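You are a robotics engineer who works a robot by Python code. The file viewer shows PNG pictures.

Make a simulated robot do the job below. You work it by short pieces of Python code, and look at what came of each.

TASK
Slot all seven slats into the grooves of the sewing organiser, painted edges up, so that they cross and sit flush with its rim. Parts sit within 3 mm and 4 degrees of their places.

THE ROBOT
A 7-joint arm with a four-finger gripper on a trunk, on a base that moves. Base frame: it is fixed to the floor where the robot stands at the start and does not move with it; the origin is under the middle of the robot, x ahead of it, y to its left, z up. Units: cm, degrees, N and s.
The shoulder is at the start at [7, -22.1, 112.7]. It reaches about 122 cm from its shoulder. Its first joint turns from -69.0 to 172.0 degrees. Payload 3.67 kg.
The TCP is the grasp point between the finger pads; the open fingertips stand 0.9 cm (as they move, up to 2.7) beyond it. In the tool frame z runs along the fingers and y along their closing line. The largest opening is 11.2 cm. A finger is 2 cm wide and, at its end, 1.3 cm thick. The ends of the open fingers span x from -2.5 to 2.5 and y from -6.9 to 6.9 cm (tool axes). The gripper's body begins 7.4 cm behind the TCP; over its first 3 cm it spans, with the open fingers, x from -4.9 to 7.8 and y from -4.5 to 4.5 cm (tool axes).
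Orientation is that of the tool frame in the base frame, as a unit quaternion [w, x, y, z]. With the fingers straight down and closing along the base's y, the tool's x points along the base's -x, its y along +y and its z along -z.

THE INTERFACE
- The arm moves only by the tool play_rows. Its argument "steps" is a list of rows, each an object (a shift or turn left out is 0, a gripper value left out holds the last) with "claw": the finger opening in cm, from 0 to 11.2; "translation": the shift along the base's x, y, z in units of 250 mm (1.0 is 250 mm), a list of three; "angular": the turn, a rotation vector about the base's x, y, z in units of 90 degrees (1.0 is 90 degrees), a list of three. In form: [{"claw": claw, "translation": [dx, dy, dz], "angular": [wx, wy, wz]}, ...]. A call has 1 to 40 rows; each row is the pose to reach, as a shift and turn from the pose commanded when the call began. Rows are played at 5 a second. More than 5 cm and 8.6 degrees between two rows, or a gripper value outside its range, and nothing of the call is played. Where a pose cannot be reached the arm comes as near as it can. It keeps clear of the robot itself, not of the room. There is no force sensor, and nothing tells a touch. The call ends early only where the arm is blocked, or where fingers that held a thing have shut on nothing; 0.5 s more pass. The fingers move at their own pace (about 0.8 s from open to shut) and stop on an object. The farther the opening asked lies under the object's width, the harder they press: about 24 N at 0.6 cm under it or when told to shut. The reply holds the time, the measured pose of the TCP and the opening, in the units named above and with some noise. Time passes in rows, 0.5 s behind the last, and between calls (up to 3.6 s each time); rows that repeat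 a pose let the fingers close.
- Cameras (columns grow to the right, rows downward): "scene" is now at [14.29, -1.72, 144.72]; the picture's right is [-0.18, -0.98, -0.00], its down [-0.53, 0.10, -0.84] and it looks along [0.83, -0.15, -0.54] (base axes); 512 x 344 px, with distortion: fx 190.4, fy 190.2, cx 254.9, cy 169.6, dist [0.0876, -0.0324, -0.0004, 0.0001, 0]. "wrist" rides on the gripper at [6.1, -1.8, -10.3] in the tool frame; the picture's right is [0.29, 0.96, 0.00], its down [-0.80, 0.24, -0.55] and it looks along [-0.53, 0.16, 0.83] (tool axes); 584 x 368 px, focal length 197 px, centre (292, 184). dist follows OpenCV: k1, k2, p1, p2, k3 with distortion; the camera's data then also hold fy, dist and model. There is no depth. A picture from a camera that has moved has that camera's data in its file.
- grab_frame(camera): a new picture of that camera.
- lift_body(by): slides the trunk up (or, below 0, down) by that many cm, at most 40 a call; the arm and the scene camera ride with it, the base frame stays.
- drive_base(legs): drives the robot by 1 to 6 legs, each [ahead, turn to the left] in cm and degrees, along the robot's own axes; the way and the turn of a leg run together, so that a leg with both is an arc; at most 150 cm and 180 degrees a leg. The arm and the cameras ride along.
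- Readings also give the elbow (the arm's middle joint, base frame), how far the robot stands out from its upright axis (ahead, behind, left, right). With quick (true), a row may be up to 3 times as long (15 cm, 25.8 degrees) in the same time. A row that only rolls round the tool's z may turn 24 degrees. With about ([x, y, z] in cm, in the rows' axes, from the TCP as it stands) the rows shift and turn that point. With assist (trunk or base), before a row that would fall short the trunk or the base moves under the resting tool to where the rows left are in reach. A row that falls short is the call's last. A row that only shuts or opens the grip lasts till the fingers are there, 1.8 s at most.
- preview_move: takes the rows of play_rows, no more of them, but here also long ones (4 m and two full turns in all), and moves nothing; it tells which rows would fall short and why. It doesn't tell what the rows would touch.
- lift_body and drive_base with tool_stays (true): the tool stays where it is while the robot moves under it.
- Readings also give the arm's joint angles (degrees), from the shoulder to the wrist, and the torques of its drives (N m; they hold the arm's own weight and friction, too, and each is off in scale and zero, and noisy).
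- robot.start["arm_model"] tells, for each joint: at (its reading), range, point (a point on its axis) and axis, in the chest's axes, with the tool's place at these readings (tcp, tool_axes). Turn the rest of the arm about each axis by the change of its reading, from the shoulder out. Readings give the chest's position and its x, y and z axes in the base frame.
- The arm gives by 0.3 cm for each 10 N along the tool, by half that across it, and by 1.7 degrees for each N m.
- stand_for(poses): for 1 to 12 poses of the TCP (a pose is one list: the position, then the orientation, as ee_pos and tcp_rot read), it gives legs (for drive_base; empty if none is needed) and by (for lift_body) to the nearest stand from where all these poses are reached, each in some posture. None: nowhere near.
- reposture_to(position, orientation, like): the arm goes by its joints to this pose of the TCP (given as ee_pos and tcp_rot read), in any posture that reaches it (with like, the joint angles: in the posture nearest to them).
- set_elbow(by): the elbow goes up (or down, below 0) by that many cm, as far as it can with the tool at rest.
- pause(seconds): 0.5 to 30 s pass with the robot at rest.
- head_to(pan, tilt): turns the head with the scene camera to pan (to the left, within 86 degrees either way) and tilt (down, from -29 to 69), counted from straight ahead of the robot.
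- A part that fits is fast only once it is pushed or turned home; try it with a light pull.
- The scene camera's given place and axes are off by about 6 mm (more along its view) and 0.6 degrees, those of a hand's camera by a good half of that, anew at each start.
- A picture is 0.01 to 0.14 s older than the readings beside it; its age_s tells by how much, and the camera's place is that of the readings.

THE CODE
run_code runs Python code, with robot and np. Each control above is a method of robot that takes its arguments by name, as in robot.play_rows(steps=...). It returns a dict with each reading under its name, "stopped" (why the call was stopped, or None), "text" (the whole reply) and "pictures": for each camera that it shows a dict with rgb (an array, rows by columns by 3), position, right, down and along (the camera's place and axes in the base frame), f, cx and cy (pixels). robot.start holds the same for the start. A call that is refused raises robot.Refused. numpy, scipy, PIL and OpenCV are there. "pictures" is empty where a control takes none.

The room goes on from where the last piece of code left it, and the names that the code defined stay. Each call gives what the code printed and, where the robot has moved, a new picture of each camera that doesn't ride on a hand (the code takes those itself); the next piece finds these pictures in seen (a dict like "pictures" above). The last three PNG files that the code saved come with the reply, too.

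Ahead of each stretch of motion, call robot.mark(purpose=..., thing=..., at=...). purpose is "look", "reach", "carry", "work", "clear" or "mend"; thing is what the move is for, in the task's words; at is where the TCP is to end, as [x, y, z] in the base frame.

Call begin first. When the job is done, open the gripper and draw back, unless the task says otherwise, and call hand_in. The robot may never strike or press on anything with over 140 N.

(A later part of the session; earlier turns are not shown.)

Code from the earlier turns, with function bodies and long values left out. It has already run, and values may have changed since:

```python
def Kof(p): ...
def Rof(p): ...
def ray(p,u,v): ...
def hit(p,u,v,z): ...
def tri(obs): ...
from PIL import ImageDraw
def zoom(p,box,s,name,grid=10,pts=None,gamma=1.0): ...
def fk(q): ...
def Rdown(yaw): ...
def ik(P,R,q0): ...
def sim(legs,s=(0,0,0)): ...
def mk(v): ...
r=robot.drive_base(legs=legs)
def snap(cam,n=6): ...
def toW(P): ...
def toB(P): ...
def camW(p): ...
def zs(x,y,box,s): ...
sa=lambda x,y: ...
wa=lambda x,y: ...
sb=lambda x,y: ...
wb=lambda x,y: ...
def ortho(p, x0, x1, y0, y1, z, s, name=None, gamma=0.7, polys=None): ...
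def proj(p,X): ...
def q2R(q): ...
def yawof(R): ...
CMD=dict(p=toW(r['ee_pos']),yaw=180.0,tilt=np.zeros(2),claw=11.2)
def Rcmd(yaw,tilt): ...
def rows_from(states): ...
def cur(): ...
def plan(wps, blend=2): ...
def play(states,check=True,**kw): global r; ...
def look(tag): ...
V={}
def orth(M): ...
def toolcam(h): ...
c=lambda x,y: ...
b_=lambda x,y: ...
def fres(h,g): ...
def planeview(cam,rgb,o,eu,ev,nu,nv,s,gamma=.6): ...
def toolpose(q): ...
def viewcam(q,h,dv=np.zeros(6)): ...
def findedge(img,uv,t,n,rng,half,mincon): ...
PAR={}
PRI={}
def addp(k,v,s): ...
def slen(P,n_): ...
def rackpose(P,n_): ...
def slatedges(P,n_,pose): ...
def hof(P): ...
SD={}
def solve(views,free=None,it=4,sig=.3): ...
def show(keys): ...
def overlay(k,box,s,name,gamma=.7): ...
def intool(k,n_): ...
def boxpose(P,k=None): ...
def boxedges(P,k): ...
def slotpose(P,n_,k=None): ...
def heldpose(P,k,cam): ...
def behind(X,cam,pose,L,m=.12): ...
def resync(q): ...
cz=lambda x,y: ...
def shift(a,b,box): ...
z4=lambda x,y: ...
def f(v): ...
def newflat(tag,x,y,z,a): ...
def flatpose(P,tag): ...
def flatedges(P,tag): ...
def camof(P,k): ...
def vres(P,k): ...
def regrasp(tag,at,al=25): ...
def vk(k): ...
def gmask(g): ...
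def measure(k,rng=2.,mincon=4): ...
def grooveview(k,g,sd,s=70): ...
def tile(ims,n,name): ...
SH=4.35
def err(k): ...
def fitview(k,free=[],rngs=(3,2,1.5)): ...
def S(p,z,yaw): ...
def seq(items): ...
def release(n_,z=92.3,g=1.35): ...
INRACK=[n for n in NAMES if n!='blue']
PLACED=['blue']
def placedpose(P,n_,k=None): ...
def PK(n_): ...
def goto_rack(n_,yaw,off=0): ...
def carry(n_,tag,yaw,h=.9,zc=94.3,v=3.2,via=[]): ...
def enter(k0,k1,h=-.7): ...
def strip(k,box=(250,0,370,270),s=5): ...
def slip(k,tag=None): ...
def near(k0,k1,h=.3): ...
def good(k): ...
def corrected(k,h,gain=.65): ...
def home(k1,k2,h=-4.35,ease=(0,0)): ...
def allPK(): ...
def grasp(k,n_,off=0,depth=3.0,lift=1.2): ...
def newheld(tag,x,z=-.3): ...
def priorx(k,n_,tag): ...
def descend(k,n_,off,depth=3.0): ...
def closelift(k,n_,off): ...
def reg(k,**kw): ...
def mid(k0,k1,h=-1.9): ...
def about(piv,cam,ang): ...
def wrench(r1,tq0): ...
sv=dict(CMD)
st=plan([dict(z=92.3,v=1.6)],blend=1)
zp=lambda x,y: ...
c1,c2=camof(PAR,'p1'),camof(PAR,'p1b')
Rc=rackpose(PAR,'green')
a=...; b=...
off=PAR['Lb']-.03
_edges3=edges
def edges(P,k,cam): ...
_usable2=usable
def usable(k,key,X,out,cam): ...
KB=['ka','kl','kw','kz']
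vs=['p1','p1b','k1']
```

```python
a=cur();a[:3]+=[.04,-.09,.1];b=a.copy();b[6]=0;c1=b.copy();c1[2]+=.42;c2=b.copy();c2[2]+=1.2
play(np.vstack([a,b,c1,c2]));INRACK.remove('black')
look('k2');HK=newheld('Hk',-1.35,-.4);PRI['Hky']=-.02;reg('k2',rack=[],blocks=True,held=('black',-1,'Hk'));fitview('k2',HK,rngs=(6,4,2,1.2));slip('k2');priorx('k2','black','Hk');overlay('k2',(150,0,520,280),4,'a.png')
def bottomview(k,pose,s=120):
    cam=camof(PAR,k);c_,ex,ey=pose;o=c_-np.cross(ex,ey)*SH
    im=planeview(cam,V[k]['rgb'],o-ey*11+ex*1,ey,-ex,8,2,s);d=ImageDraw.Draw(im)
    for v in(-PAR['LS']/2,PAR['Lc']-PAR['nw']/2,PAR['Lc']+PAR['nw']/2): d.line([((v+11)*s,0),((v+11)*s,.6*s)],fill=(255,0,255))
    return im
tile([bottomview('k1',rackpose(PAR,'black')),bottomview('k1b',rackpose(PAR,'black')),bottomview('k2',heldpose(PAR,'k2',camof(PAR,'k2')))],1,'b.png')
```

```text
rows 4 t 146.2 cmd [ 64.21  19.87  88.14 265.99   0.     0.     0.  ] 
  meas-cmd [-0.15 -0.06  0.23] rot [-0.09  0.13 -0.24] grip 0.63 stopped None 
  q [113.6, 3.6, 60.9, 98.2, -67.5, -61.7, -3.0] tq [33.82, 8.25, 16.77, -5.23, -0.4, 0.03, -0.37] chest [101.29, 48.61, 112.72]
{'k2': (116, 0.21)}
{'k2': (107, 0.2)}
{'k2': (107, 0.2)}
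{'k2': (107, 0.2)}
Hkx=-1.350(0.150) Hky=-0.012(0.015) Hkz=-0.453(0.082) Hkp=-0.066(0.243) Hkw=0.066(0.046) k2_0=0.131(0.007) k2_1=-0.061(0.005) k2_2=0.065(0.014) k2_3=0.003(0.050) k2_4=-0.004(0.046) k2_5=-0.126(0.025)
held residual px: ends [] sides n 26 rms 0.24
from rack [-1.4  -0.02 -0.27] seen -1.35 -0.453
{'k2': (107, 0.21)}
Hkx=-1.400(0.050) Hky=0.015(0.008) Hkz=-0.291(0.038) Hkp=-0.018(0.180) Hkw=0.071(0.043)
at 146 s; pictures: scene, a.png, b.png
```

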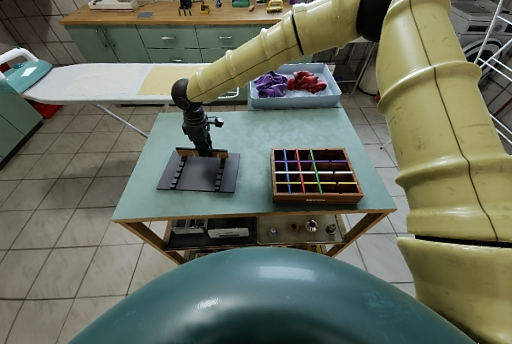

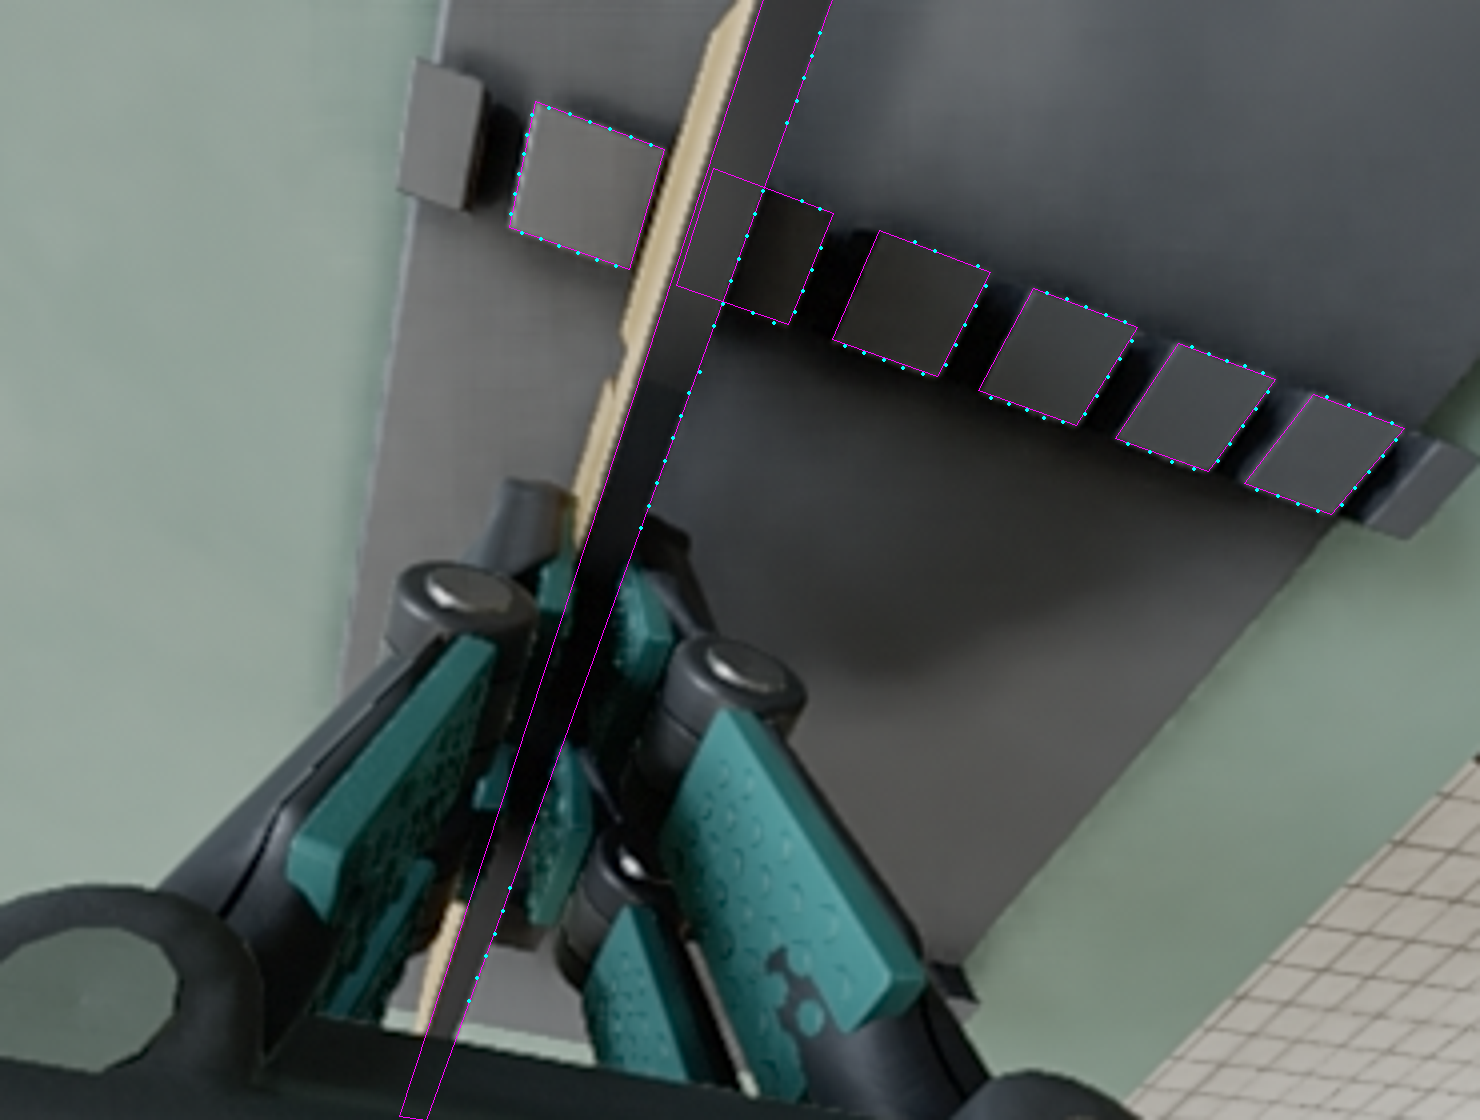

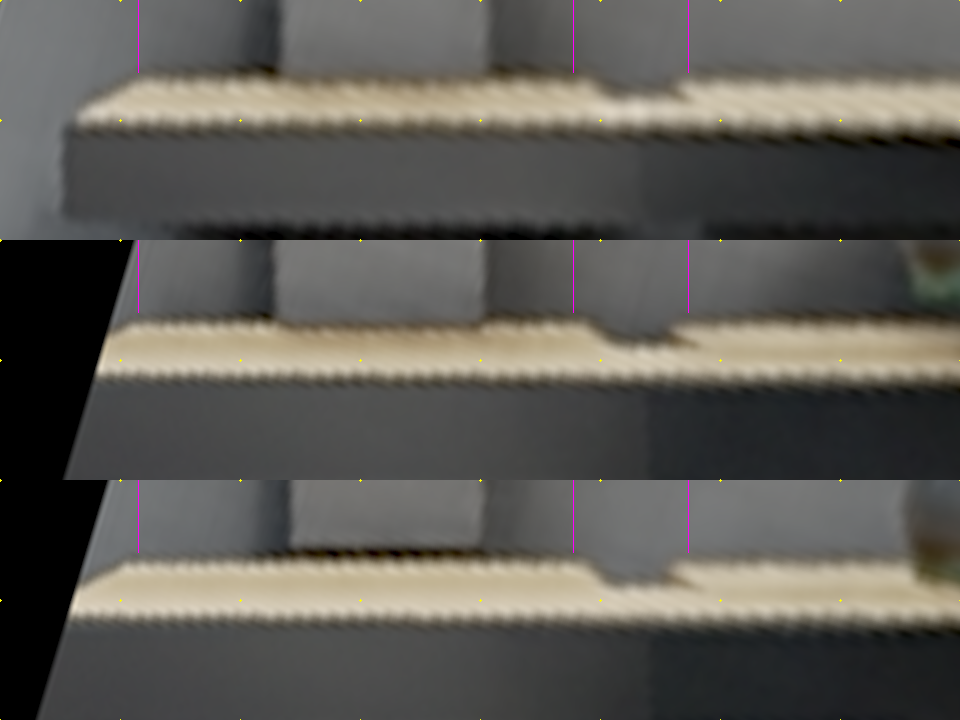

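```python
PAR['Hkx']=PRI['Hkx']=-1.365;PAR['Hkz']=PRI['Hkz']=-.33;PAR['Hky']=0.0
carry('black','Hk',180,h=.9)
look('k3');reg('k3',box=True,placed=PLACED[:],held=('black',-1,'Hk'));fitview('k3',rngs=(5,3));fitview('k3',allPK(),rngs=(3,2,1.2))
solve(['k3','p11'],free=vk('k3')+vk('p11')+allPK());show(allPK());err('k3');slip('k3');overlay('k3',(0,0,584,300),3,'a.png')
tile([bottomview(k,heldpose(PAR,k,camof(PAR,k))) for k in('k2','k3')],1,'b.png')
```

```text
rows 21 t 150.8 cmd [ 53.25 -26.42  92.59 179.56   0.     0.     0.  ] 
  meas-cmd [ 0.03 -0.23  0.14] rot [0.09 0.07 0.03] grip 0.63 stopped None 
  q [144.3, 49.9, 27.8, 133.1, -74.3, -58.4, 60.8] tq [21.3, -25.1, 13.75, -3.28, -0.44, 0.04, -0.32] chest [101.29, 48.59, 112.72]
{'k3': (316, 0.27)}
{'k3': (318, 0.26)}
k3_0=0.104(0.005) k3_1=0.110(0.005) k3_2=0.209(0.006) k3_3=-0.062(0.023) k3_4=0.064(0.030) k3_5=0.044(0.015)
{'k3': (319, 0.08)}
{'k3': (318, 0.08)}
{'k3': (317, 0.08)}
bluePx=0.001(0.032) bluePy=-0.036(0.012) bluePz=-0.009(0.028) bluePp=0.064(0.131) bluePw=0.007(0.136) yellowPx=-0.030(0.005) yellowPy=0.015(0.014) yellowPz=-0.028(0.025) yellowPp=0.113(0.130) yellowPw=0.074(0.035) redPx=-0.021(0.029) redPy=0.034(0.014) redPz=-0.011(0.035) redPp=-0.008(0.168) redPw=0.013(0.130) whitePx=-0.000(0.017) whitePy=-0.010(0.029) whitePz=0.023(0.039) whitePp=0.030(0.204) whitePw=-0.035(0.090) greenPx=0.002(0.039) greenPy=-0.025(0.019) greenPz=0.098(0.082) greenPp=-0.006(0.238) greenPw=-0.005(0.121) purplePx=-0.025(0.025) purplePy=-0.006(0.028) purplePz=0.040(0.034) purplePp=0.038(0.162) purplePw=-0.035(0.116) k3_0=0.081(0.006) k3_1=0.101(0.010) k3_2=0.183(0.013) k3_3=-0.016(0.043) k3_4=0.015(0.036) k3_5=0.022(0.023)
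{'k3': (317, 0.08), 'p11': (196, 0.07)}
bluePx=-0.001(0.032) bluePy=-0.035(0.012) bluePz=-0.006(0.028) bluePp=0.069(0.130) bluePw=0.005(0.136) yellowPx=-0.033(0.004) yellowPy=0.016(0.013) yellowPz=0.005(0.011) yellowPp=-0.017(0.061) yellowPw=0.089(0.029) redPx=-0.018(0.029) redPy=0.033(0.014) redPz=-0.007(0.034) redPp=-0.011(0.167) redPw=0.012(0.130) whitePx=-0.001(0.006) whitePy=-0.011(0.021) whitePz=0.029(0.014) whitePp=0.037(0.078) whitePw=-0.041(0.040) greenPx=-0.027(0.028) greenPy=-0.027(0.018) greenPz=0.061(0.061) greenPp=0.152(0.220) greenPw=0.046(0.101) purplePx=0.000(0.007) purplePy=-0.004(0.015) purplePz=0.015(0.018) purplePp=-0.040(0.094) purplePw=0.019(0.048)
black bottom edge off slot: dx -0.006 dy 0.028 height 1.060 yaw 0.09 | tool tilt [0.09 0.07] slat tilt [0.09 0.06] pose-cmd [-0.    0.02  0.16]
held residual px: ends [] sides n 27 rms 0.25
at 151 s; pictures: scene, a.png, b.png
```

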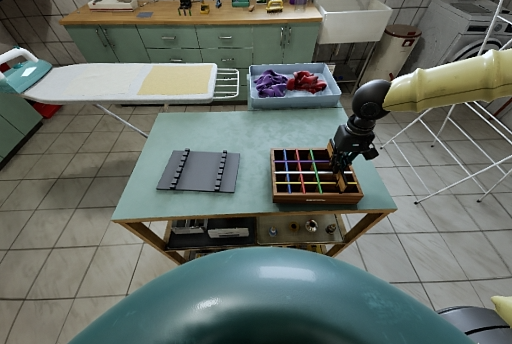

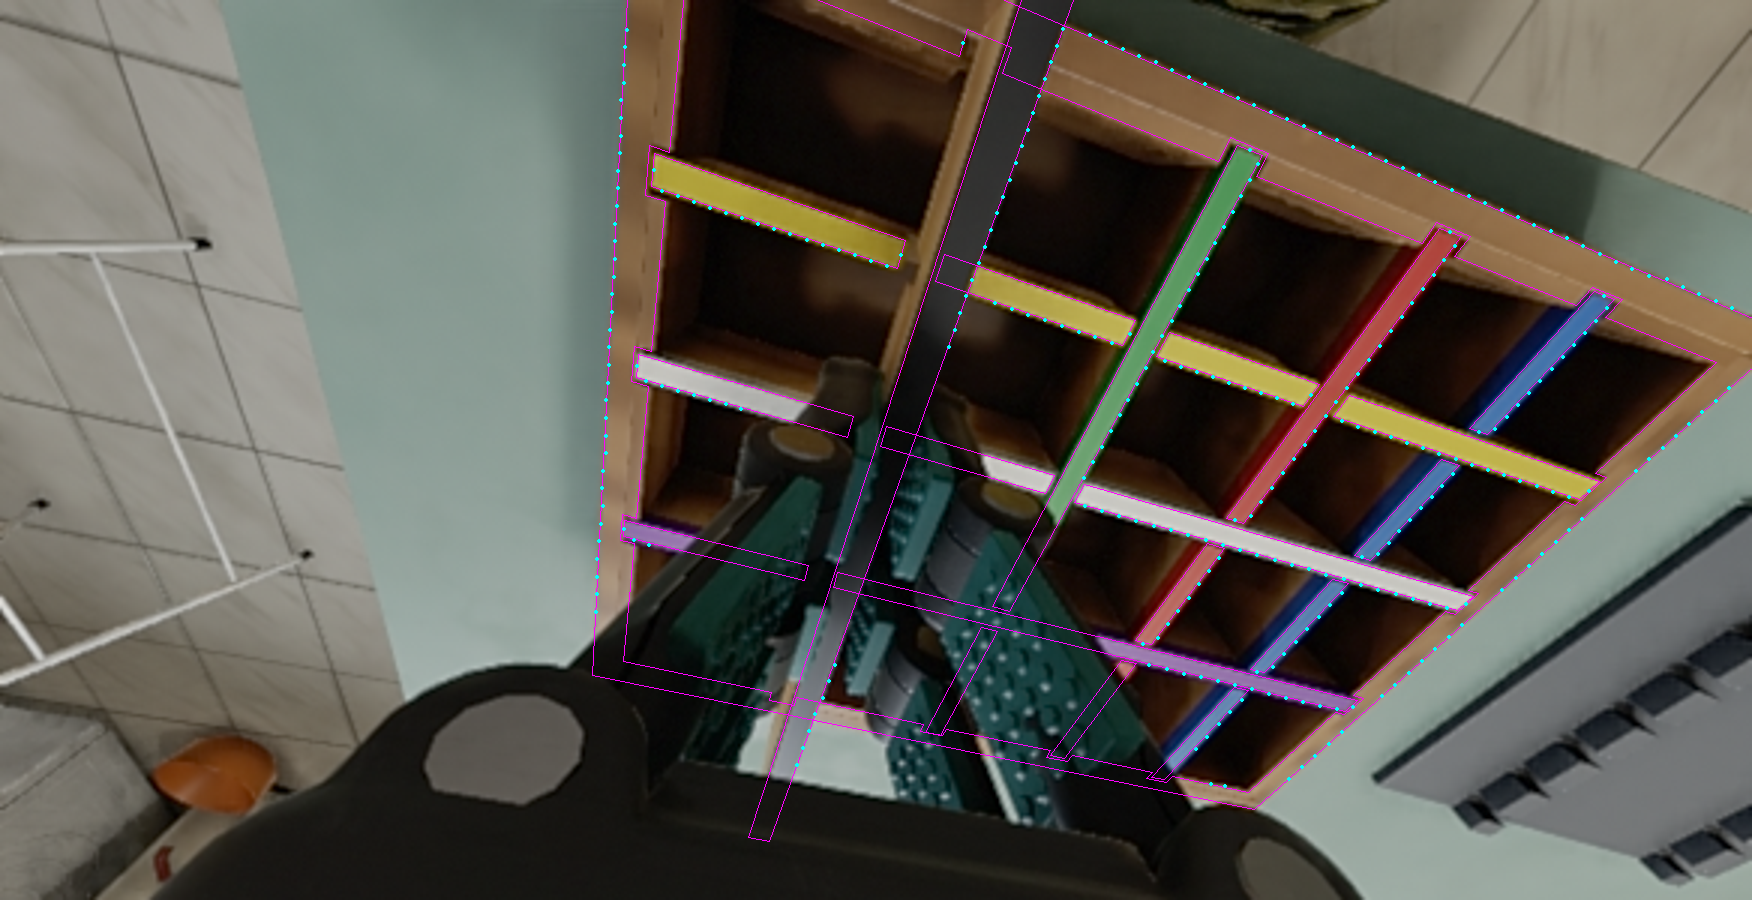

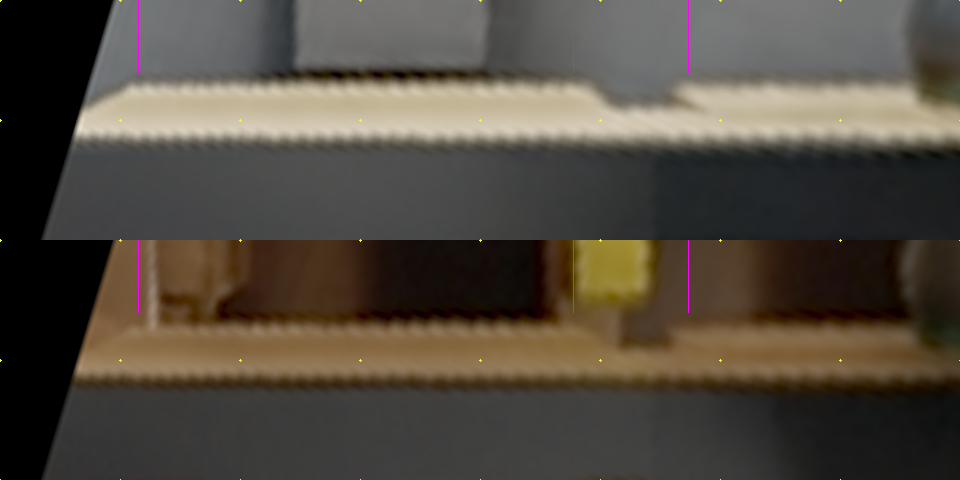

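```python
near('k3','k4');tq0=np.array(r['joint torques'])
d,ya=err('k4')[:2]
if abs(d[0])<.08 and abs(d[1])<.08:
    play(plan([dict(d=[-(d[0]-.02)*.35,-d[1]*.35,-.2],n=1),dict(d=[0,0,-.4-d[2]],v=.3)],blend=.01))
    look('k5');reg('k5',box=True,placed=PLACED[:],held=('black',-1,'Hk'));fitview('k5');err('k5');slip('k5');print(wrench(r,tq0));overlay('k5',(0,0,584,300),3,'a.png')
```

```text
black bottom edge off slot: dx -0.006 dy 0.028 height 1.060 yaw 0.09 | tool tilt [0.09 0.07] slat tilt [0.09 0.06] pose-cmd [-0.    0.02  0.16]
rows 3 t 151.9 cmd [ 53.25 -26.44  91.83 179.56   0.     0.     0.  ] 
  meas-cmd [ 0.06 -0.12  0.02] rot [0.09 0.07 0.03] grip 0.63 stopped None 
  q [143.2, 50.0, 27.7, 133.1, -75.6, -57.9, 61.3] tq [21.9, -25.71, 13.95, -3.79, -0.4, 0.09, -0.3] chest [101.26, 48.6, 112.74]
{'k4': (320, 0.09)}
{'k4': (320, 0.09)}
{'k4': (320, 0.08)}
k4_0=0.092(0.003) k4_1=0.019(0.004) k4_2=0.069(0.005) k4_3=-0.045(0.020) k4_4=-0.007(0.028) k4_5=0.021(0.013)
black bottom edge off slot: dx 0.013 dy -0.067 height 0.096 yaw 0.13 | tool tilt [0.09 0.09] slat tilt [0.09 0.07] pose-cmd [ 0.01 -0.06 -0.04]
rows 3 t 152.8 cmd [ 53.25 -26.42  91.13 179.56   0.     0.     0.  ] 
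  meas-cmd [-0.01 -0.1   0.02] rot [0.18 0.14 0.03] grip 0.63 stopped None 
  q [142.7, 49.7, 27.4, 133.2, -76.3, -57.2, 61.8] tq [21.92, -23.73, 13.53, -3.17, -0.35, 0.02, -0.27] chest [101.26, 48.58, 112.74]
{'k5': (326, 0.08)}
{'k5': (325, 0.08)}
{'k5': (325, 0.08)}
k5_0=0.033(0.003) k5_1=0.116(0.004) k5_2=0.022(0.005) k5_3=-0.051(0.020) k5_4=-0.019(0.027) k5_5=0.099(0.012)
black bottom edge off slot: dx -0.032 dy -0.007 height -0.473 yaw 0.13 | tool tilt [0.14 0.03] slat tilt [0.14 0.01] pose-cmd [-0.04 -0.02  0.08]
held residual px: ends [] sides n 26 rms 0.33
[ 1.81  1.63  0.03 -0.36  0.36  0.03]
at 153 s; pictures: scene, a.png
```

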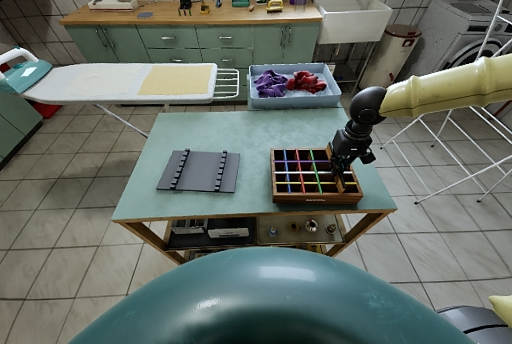

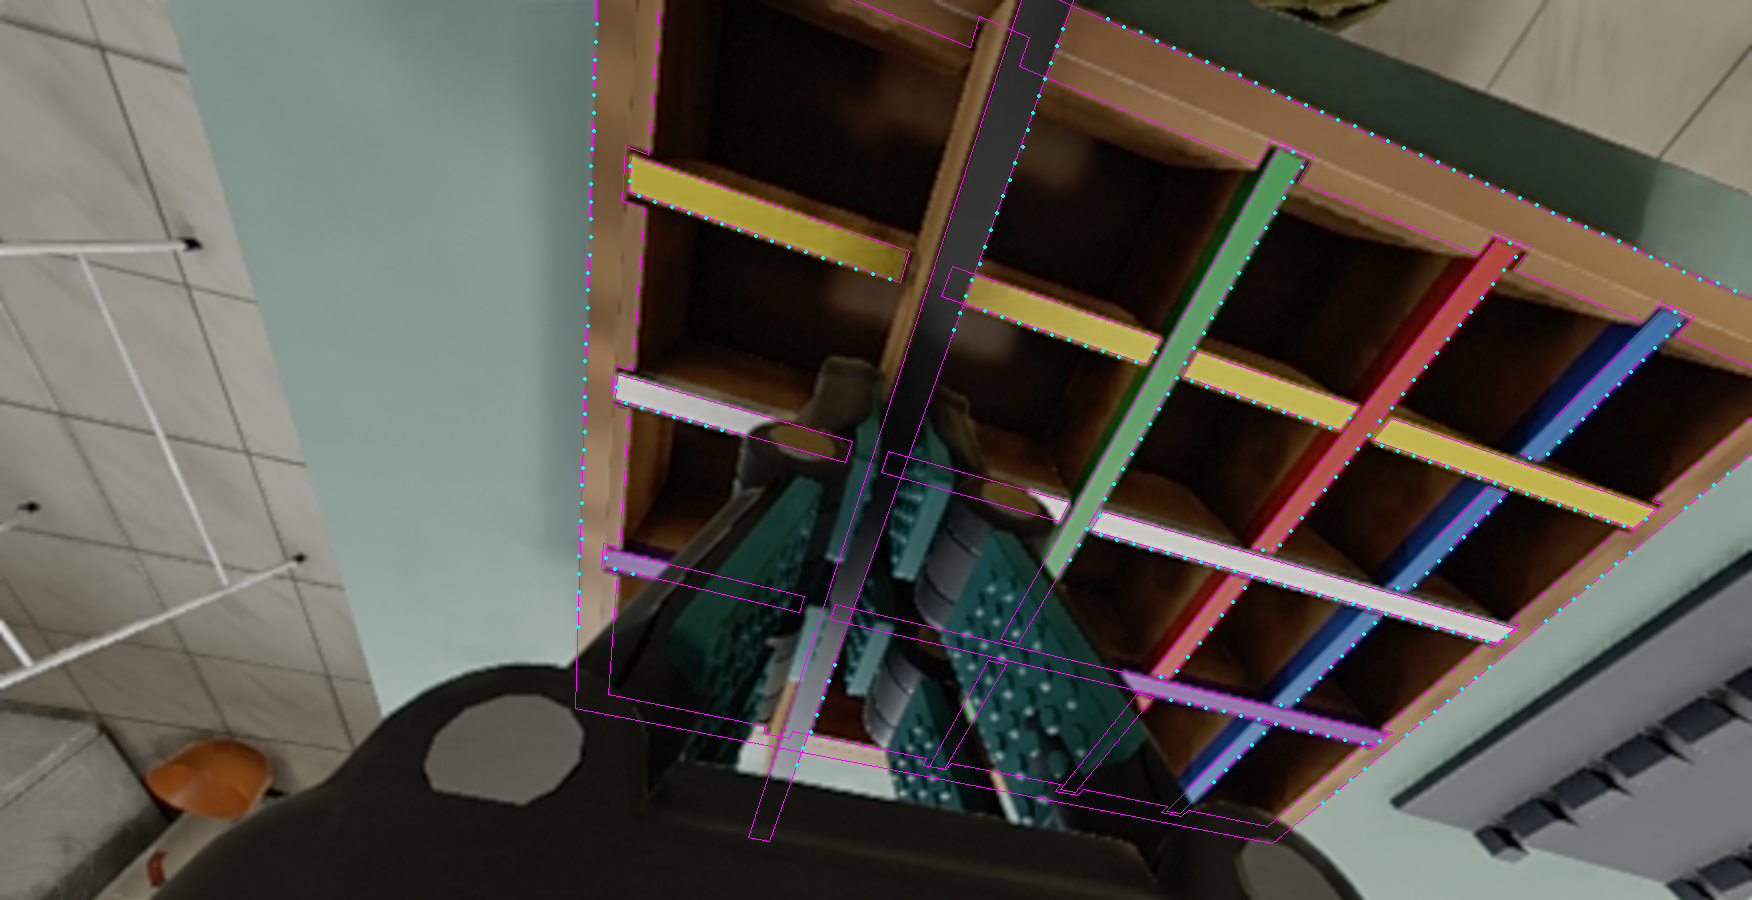

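```python
play(plan([dict(d=[.03,.02,-.5],v=.5),dict(d=[0,0,-1.75],v=.5)],blend=.01))
look('k6');reg('k6',box=True,placed=PLACED[:],held=('black',-1,'Hk'));fitview('k6');d=err('k6')[0];slip('k6');F=wrench(r,tq0);print(F);overlay('k6',(0,0,584,300),3,'a.png')
if d[2]<-2.55 and F[2]<5:
    print(home('k6','k7',h=-4.33,ease=tuple(np.clip(F[:2]*.015,-.1,.1))));print(wrench(r,tq0));overlay('k7',(0,0,584,300),3,'a.png')
```

```text
rows 5 t 154.2 cmd [ 53.28 -26.4   88.88 179.56   0.     0.     0.  ] 
  meas-cmd [-0.13 -0.11 -0.01] rot [ 0.18  0.14 -0.06] grip 0.63 stopped None 
  q [140.1, 49.2, 26.8, 133.1, -79.0, -55.2, 63.3] tq [21.82, -23.14, 13.01, -2.69, -0.49, -0.19, -0.39] chest [101.25, 48.67, 113.05]
{'k6': (333, 0.11)}
{'k6': (335, 0.1)}
{'k6': (335, 0.1)}
k6_0=0.027(0.002) k6_1=0.156(0.003) k6_2=0.058(0.004) k6_3=0.001(0.017) k6_4=-0.024(0.025) k6_5=0.007(0.011)
black bottom edge off slot: dx 0.014 dy -0.039 height -2.787 yaw 0.02 | tool tilt [0.13 0.09] slat tilt [0.13 0.07] pose-cmd [-0.02 -0.07  0.02]
held residual px: ends [] sides n 28 rms 0.41
[ 2.94  2.83  0.23 -0.42  0.61 -0.09]
black bottom edge off slot: dx 0.014 dy -0.039 height -2.787 yaw 0.02 | tool tilt [0.13 0.09] slat tilt [0.13 0.07] pose-cmd [-0.02 -0.07  0.02]
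rows 4 t 155.4 cmd [ 53.33 -26.35  87.34 179.56   0.     0.     0.  ] 
  meas-cmd [-0.04 -0.12  0.  ] rot [0.18 0.14 0.03] grip 0.63 stopped None 
  q [138.6, 48.5, 26.2, 133.0, -80.7, -53.7, 64.2] tq [22.81, -21.7, 13.82, -2.1, -0.39, 0.06, -0.32] chest [101.23, 48.68, 113.03]
{'k7': (325, 0.14)}
{'k7': (327, 0.13)}
{'k7': (327, 0.13)}
k7_0=0.087(0.002) k7_1=0.067(0.002) k7_2=0.077(0.003) k7_3=-0.077(0.016) k7_4=-0.041(0.024) k7_5=-0.007(0.011)
black bottom edge off slot: dx 0.002 dy -0.007 height -4.293 yaw 0.14 | tool tilt [0.09 0.04] slat tilt [0.09 0.02] pose-cmd [-0.08 -0.08  0.06]
held residual px: ends [] sides n 28 rms 0.43
True
[ 4.41  2.8  -1.92 -0.67  1.   -0.03]
at 155 s; pictures: scene, a.png
```

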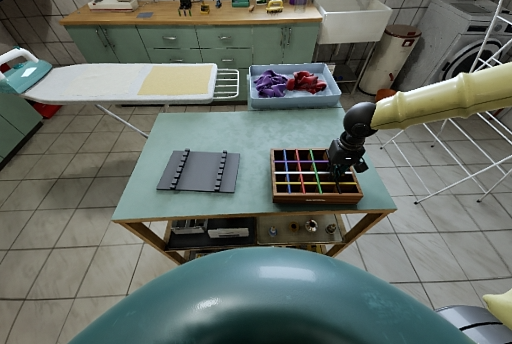

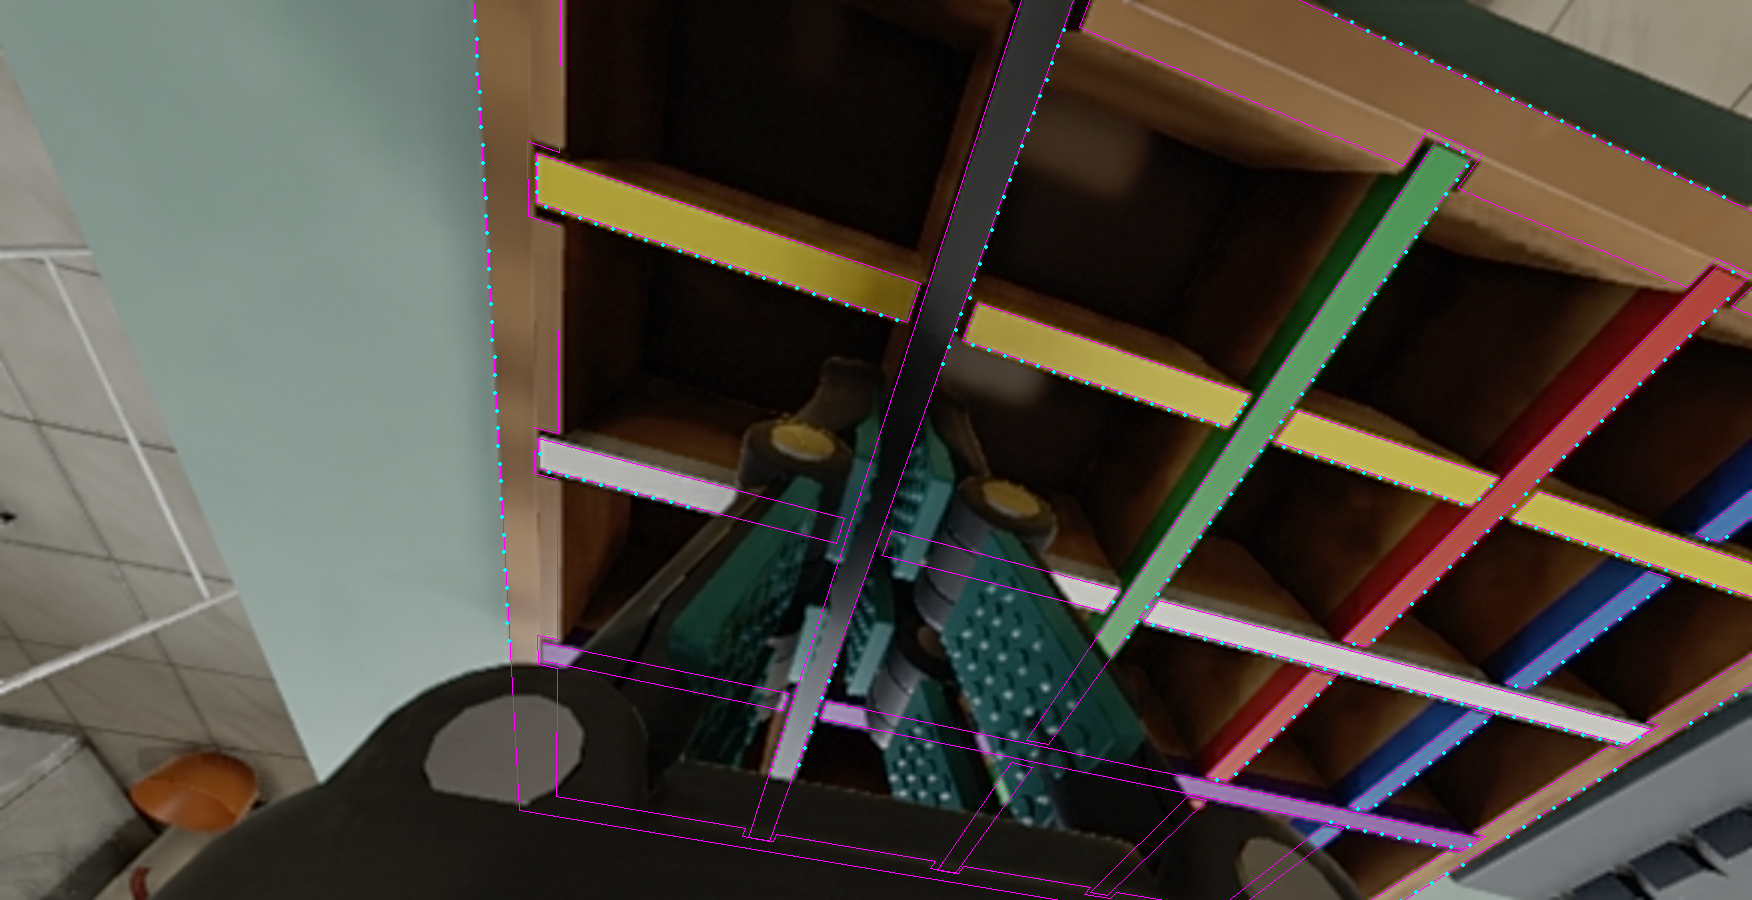

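```python
robot.mark(purpose="clear",thing="black slat",at=list(map(float,toB([53.3,-19.5,106]))))
b=cur();b[6]=1.35;sv=dict(CMD);CMD['claw']=1.35;st=plan([dict(z=91.5,v=1.6),dict(z=95,v=3),dict(p=[53.3,-19.5,106],claw=11.2,v=3)],blend=1.5);CMD.update(sv);print(st[:,[0,1,2,6]].T);play(np.vstack([b,st]))
PLACED.append('black')
look('end');reg('end',box=True,placed=PLACED[:]);fitview('end',rngs=(4,2));fitview('end',allPK(),rngs=(2,1.2))
for n in PLACED: print(n,'across %.2f along %.2f height %.2f (+-%.2f) pitch %.2f yaw %.2f'%(PAR[n+'Px'],PAR[n+'Py'],PAR[n+'Pz'],SD[n+'Pz'],PAR[n+'Pp'],PAR[n+'Pw']))
overlay('end',(120,0,470,220),4,'a.png');zoom(V['end'],(120,0,470,220),4,'b.png',grid=0,gamma=.8);zoom(snap('scene'),(260,125,380,210),10,'c.png',gamma=.7)
```

```text
[[ 53.33  53.33  53.33  53.33  53.33  53.32  53.31  53.31  53.3   53.3 ]
 [-26.35 -26.35 -26.35 -26.35 -25.78 -24.4  -22.87 -21.35 -20.   -19.5 ]
 [ 87.84  89.2   90.78  92.99  95.66  98.14 100.58 103.03 105.2  106.  ]
 [  1.35   1.35   1.35   1.35   2.17   4.16   6.35   8.54  10.48  11.2 ]]
rows 11 t 158.2 cmd [ 53.3  -19.5  106.   179.56   0.     0.    11.2 ] 
  meas-cmd [-0.06 -0.16 -0.01] rot [-0.25 -0.05  0.11] grip 11.21 stopped None 
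  q [151.4, 44.3, 38.8, 130.3, -58.2, -66.7, 60.4] tq [20.27, -21.04, 13.8, -7.03, -0.32, 0.01, -0.36] chest [101.37, 48.7, 112.82]
{'end': (355, 0.14)}
{'end': (355, 0.14)}
end_0=0.051(0.014) end_1=0.073(0.014) end_2=0.103(0.009) end_3=-0.042(0.037) end_4=-0.015(0.040) end_5=-0.020(0.019)
{'end': (355, 0.09)}
{'end': (353, 0.08)}
bluePx=0.011(0.028) bluePy=-0.004(0.026) bluePz=-0.084(0.071) bluePp=0.002(0.243) bluePw=-0.051(0.108) yellowPx=-0.029(0.009) yellowPy=-0.029(0.020) yellowPz=-0.031(0.056) yellowPp=0.024(0.226) yellowPw=0.047(0.050) redPx=-0.065(0.023) redPy=0.010(0.025) redPz=0.012(0.095) redPp=-0.066(0.276) redPw=-0.011(0.094) whitePx=-0.002(0.016) whitePy=0.011(0.024) whitePz=0.014(0.061) whitePp=0.003(0.228) whitePw=-0.020(0.072) greenPx=-0.016(0.010) greenPy=-0.029(0.024) greenPz=0.058(0.085) greenPp=-0.023(0.289) greenPw=0.007(0.061) purplePx=0.029(0.031) purplePy=-0.012(0.033) purplePz=-0.116(0.075) purplePp=-0.098(0.233) purplePw=0.013(0.103) blackPx=-0.041(0.020) blackPy=0.001(0.024) blackPz=0.145(0.092) blackPp=-0.007(0.278) blackPw=-0.098(0.086) end_0=0.045(0.016) end_1=0.047(0.019) end_2=0.079(0.010) end_3=-0.011(0.043) end_4=-0.037(0.043) end_5=-0.003(0.027)
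blue across 0.01 along -0.00 height -0.08 (+-0.07) pitch 0.00 yaw -0.05
yellow across -0.03 along -0.03 height -0.03 (+-0.06) pitch 0.02 yaw 0.05
red across -0.07 along 0.01 height 0.01 (+-0.09) pitch -0.07 yaw -0.01
white across -0.00 along 0.01 height 0.01 (+-0.06) pitch 0.00 yaw -0.02
green across -0.02 along -0.03 height 0.06 (+-0.09) pitch -0.02 yaw 0.01
purple across 0.03 along -0.01 height -0.12 (+-0.08) pitch -0.10 yaw 0.01
black across -0.04 along 0.00 height 0.15 (+-0.09) pitch -0.01 yaw -0.10
at 158 s; pictures: scene, a.png, b.png, c.png
```

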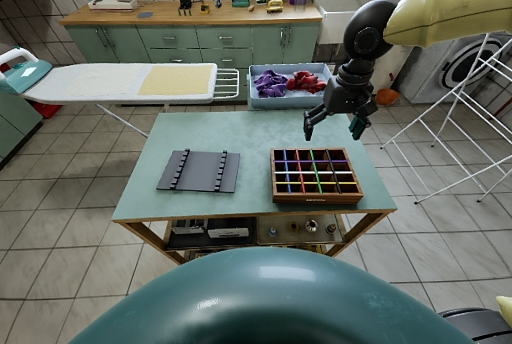

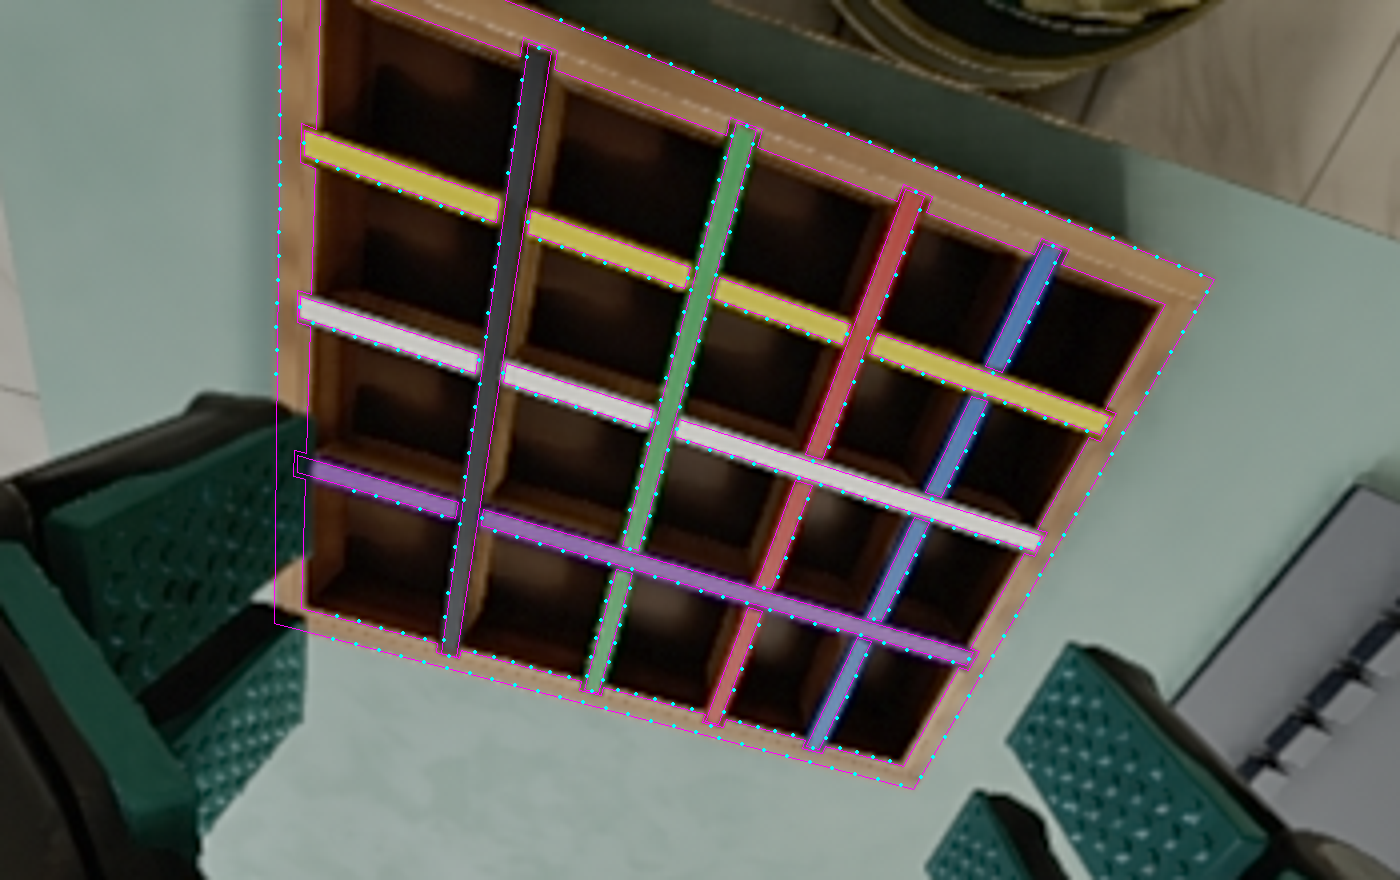

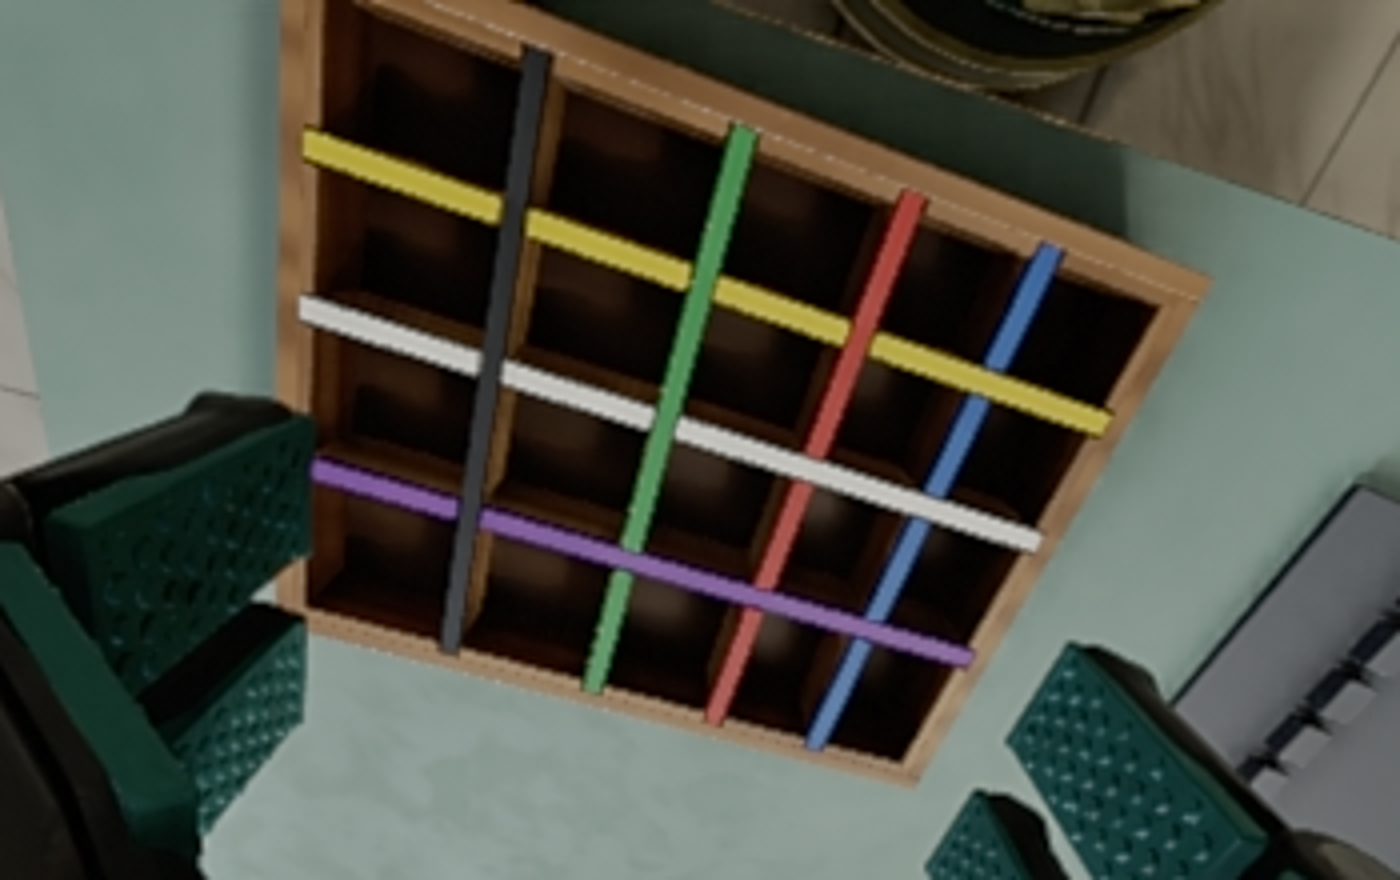

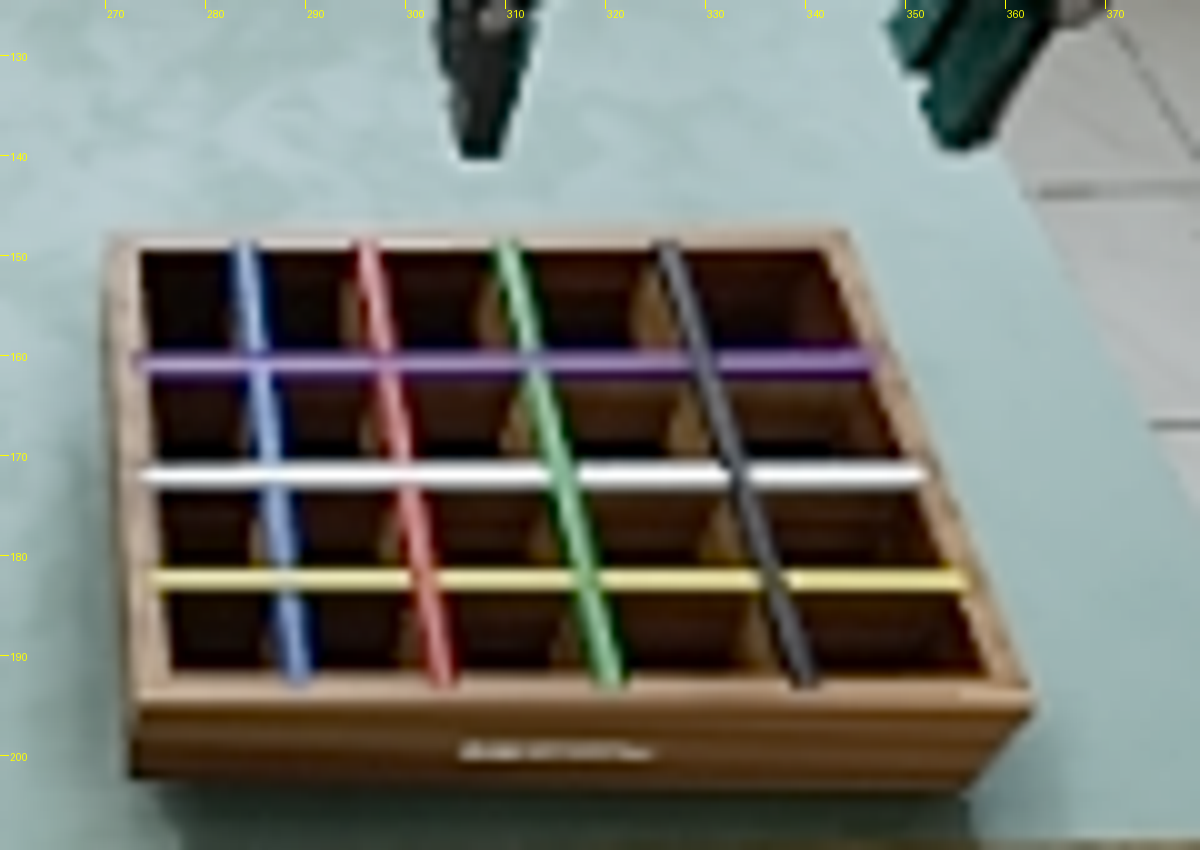

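Request:
hand_in()

```text
Handed in.
```

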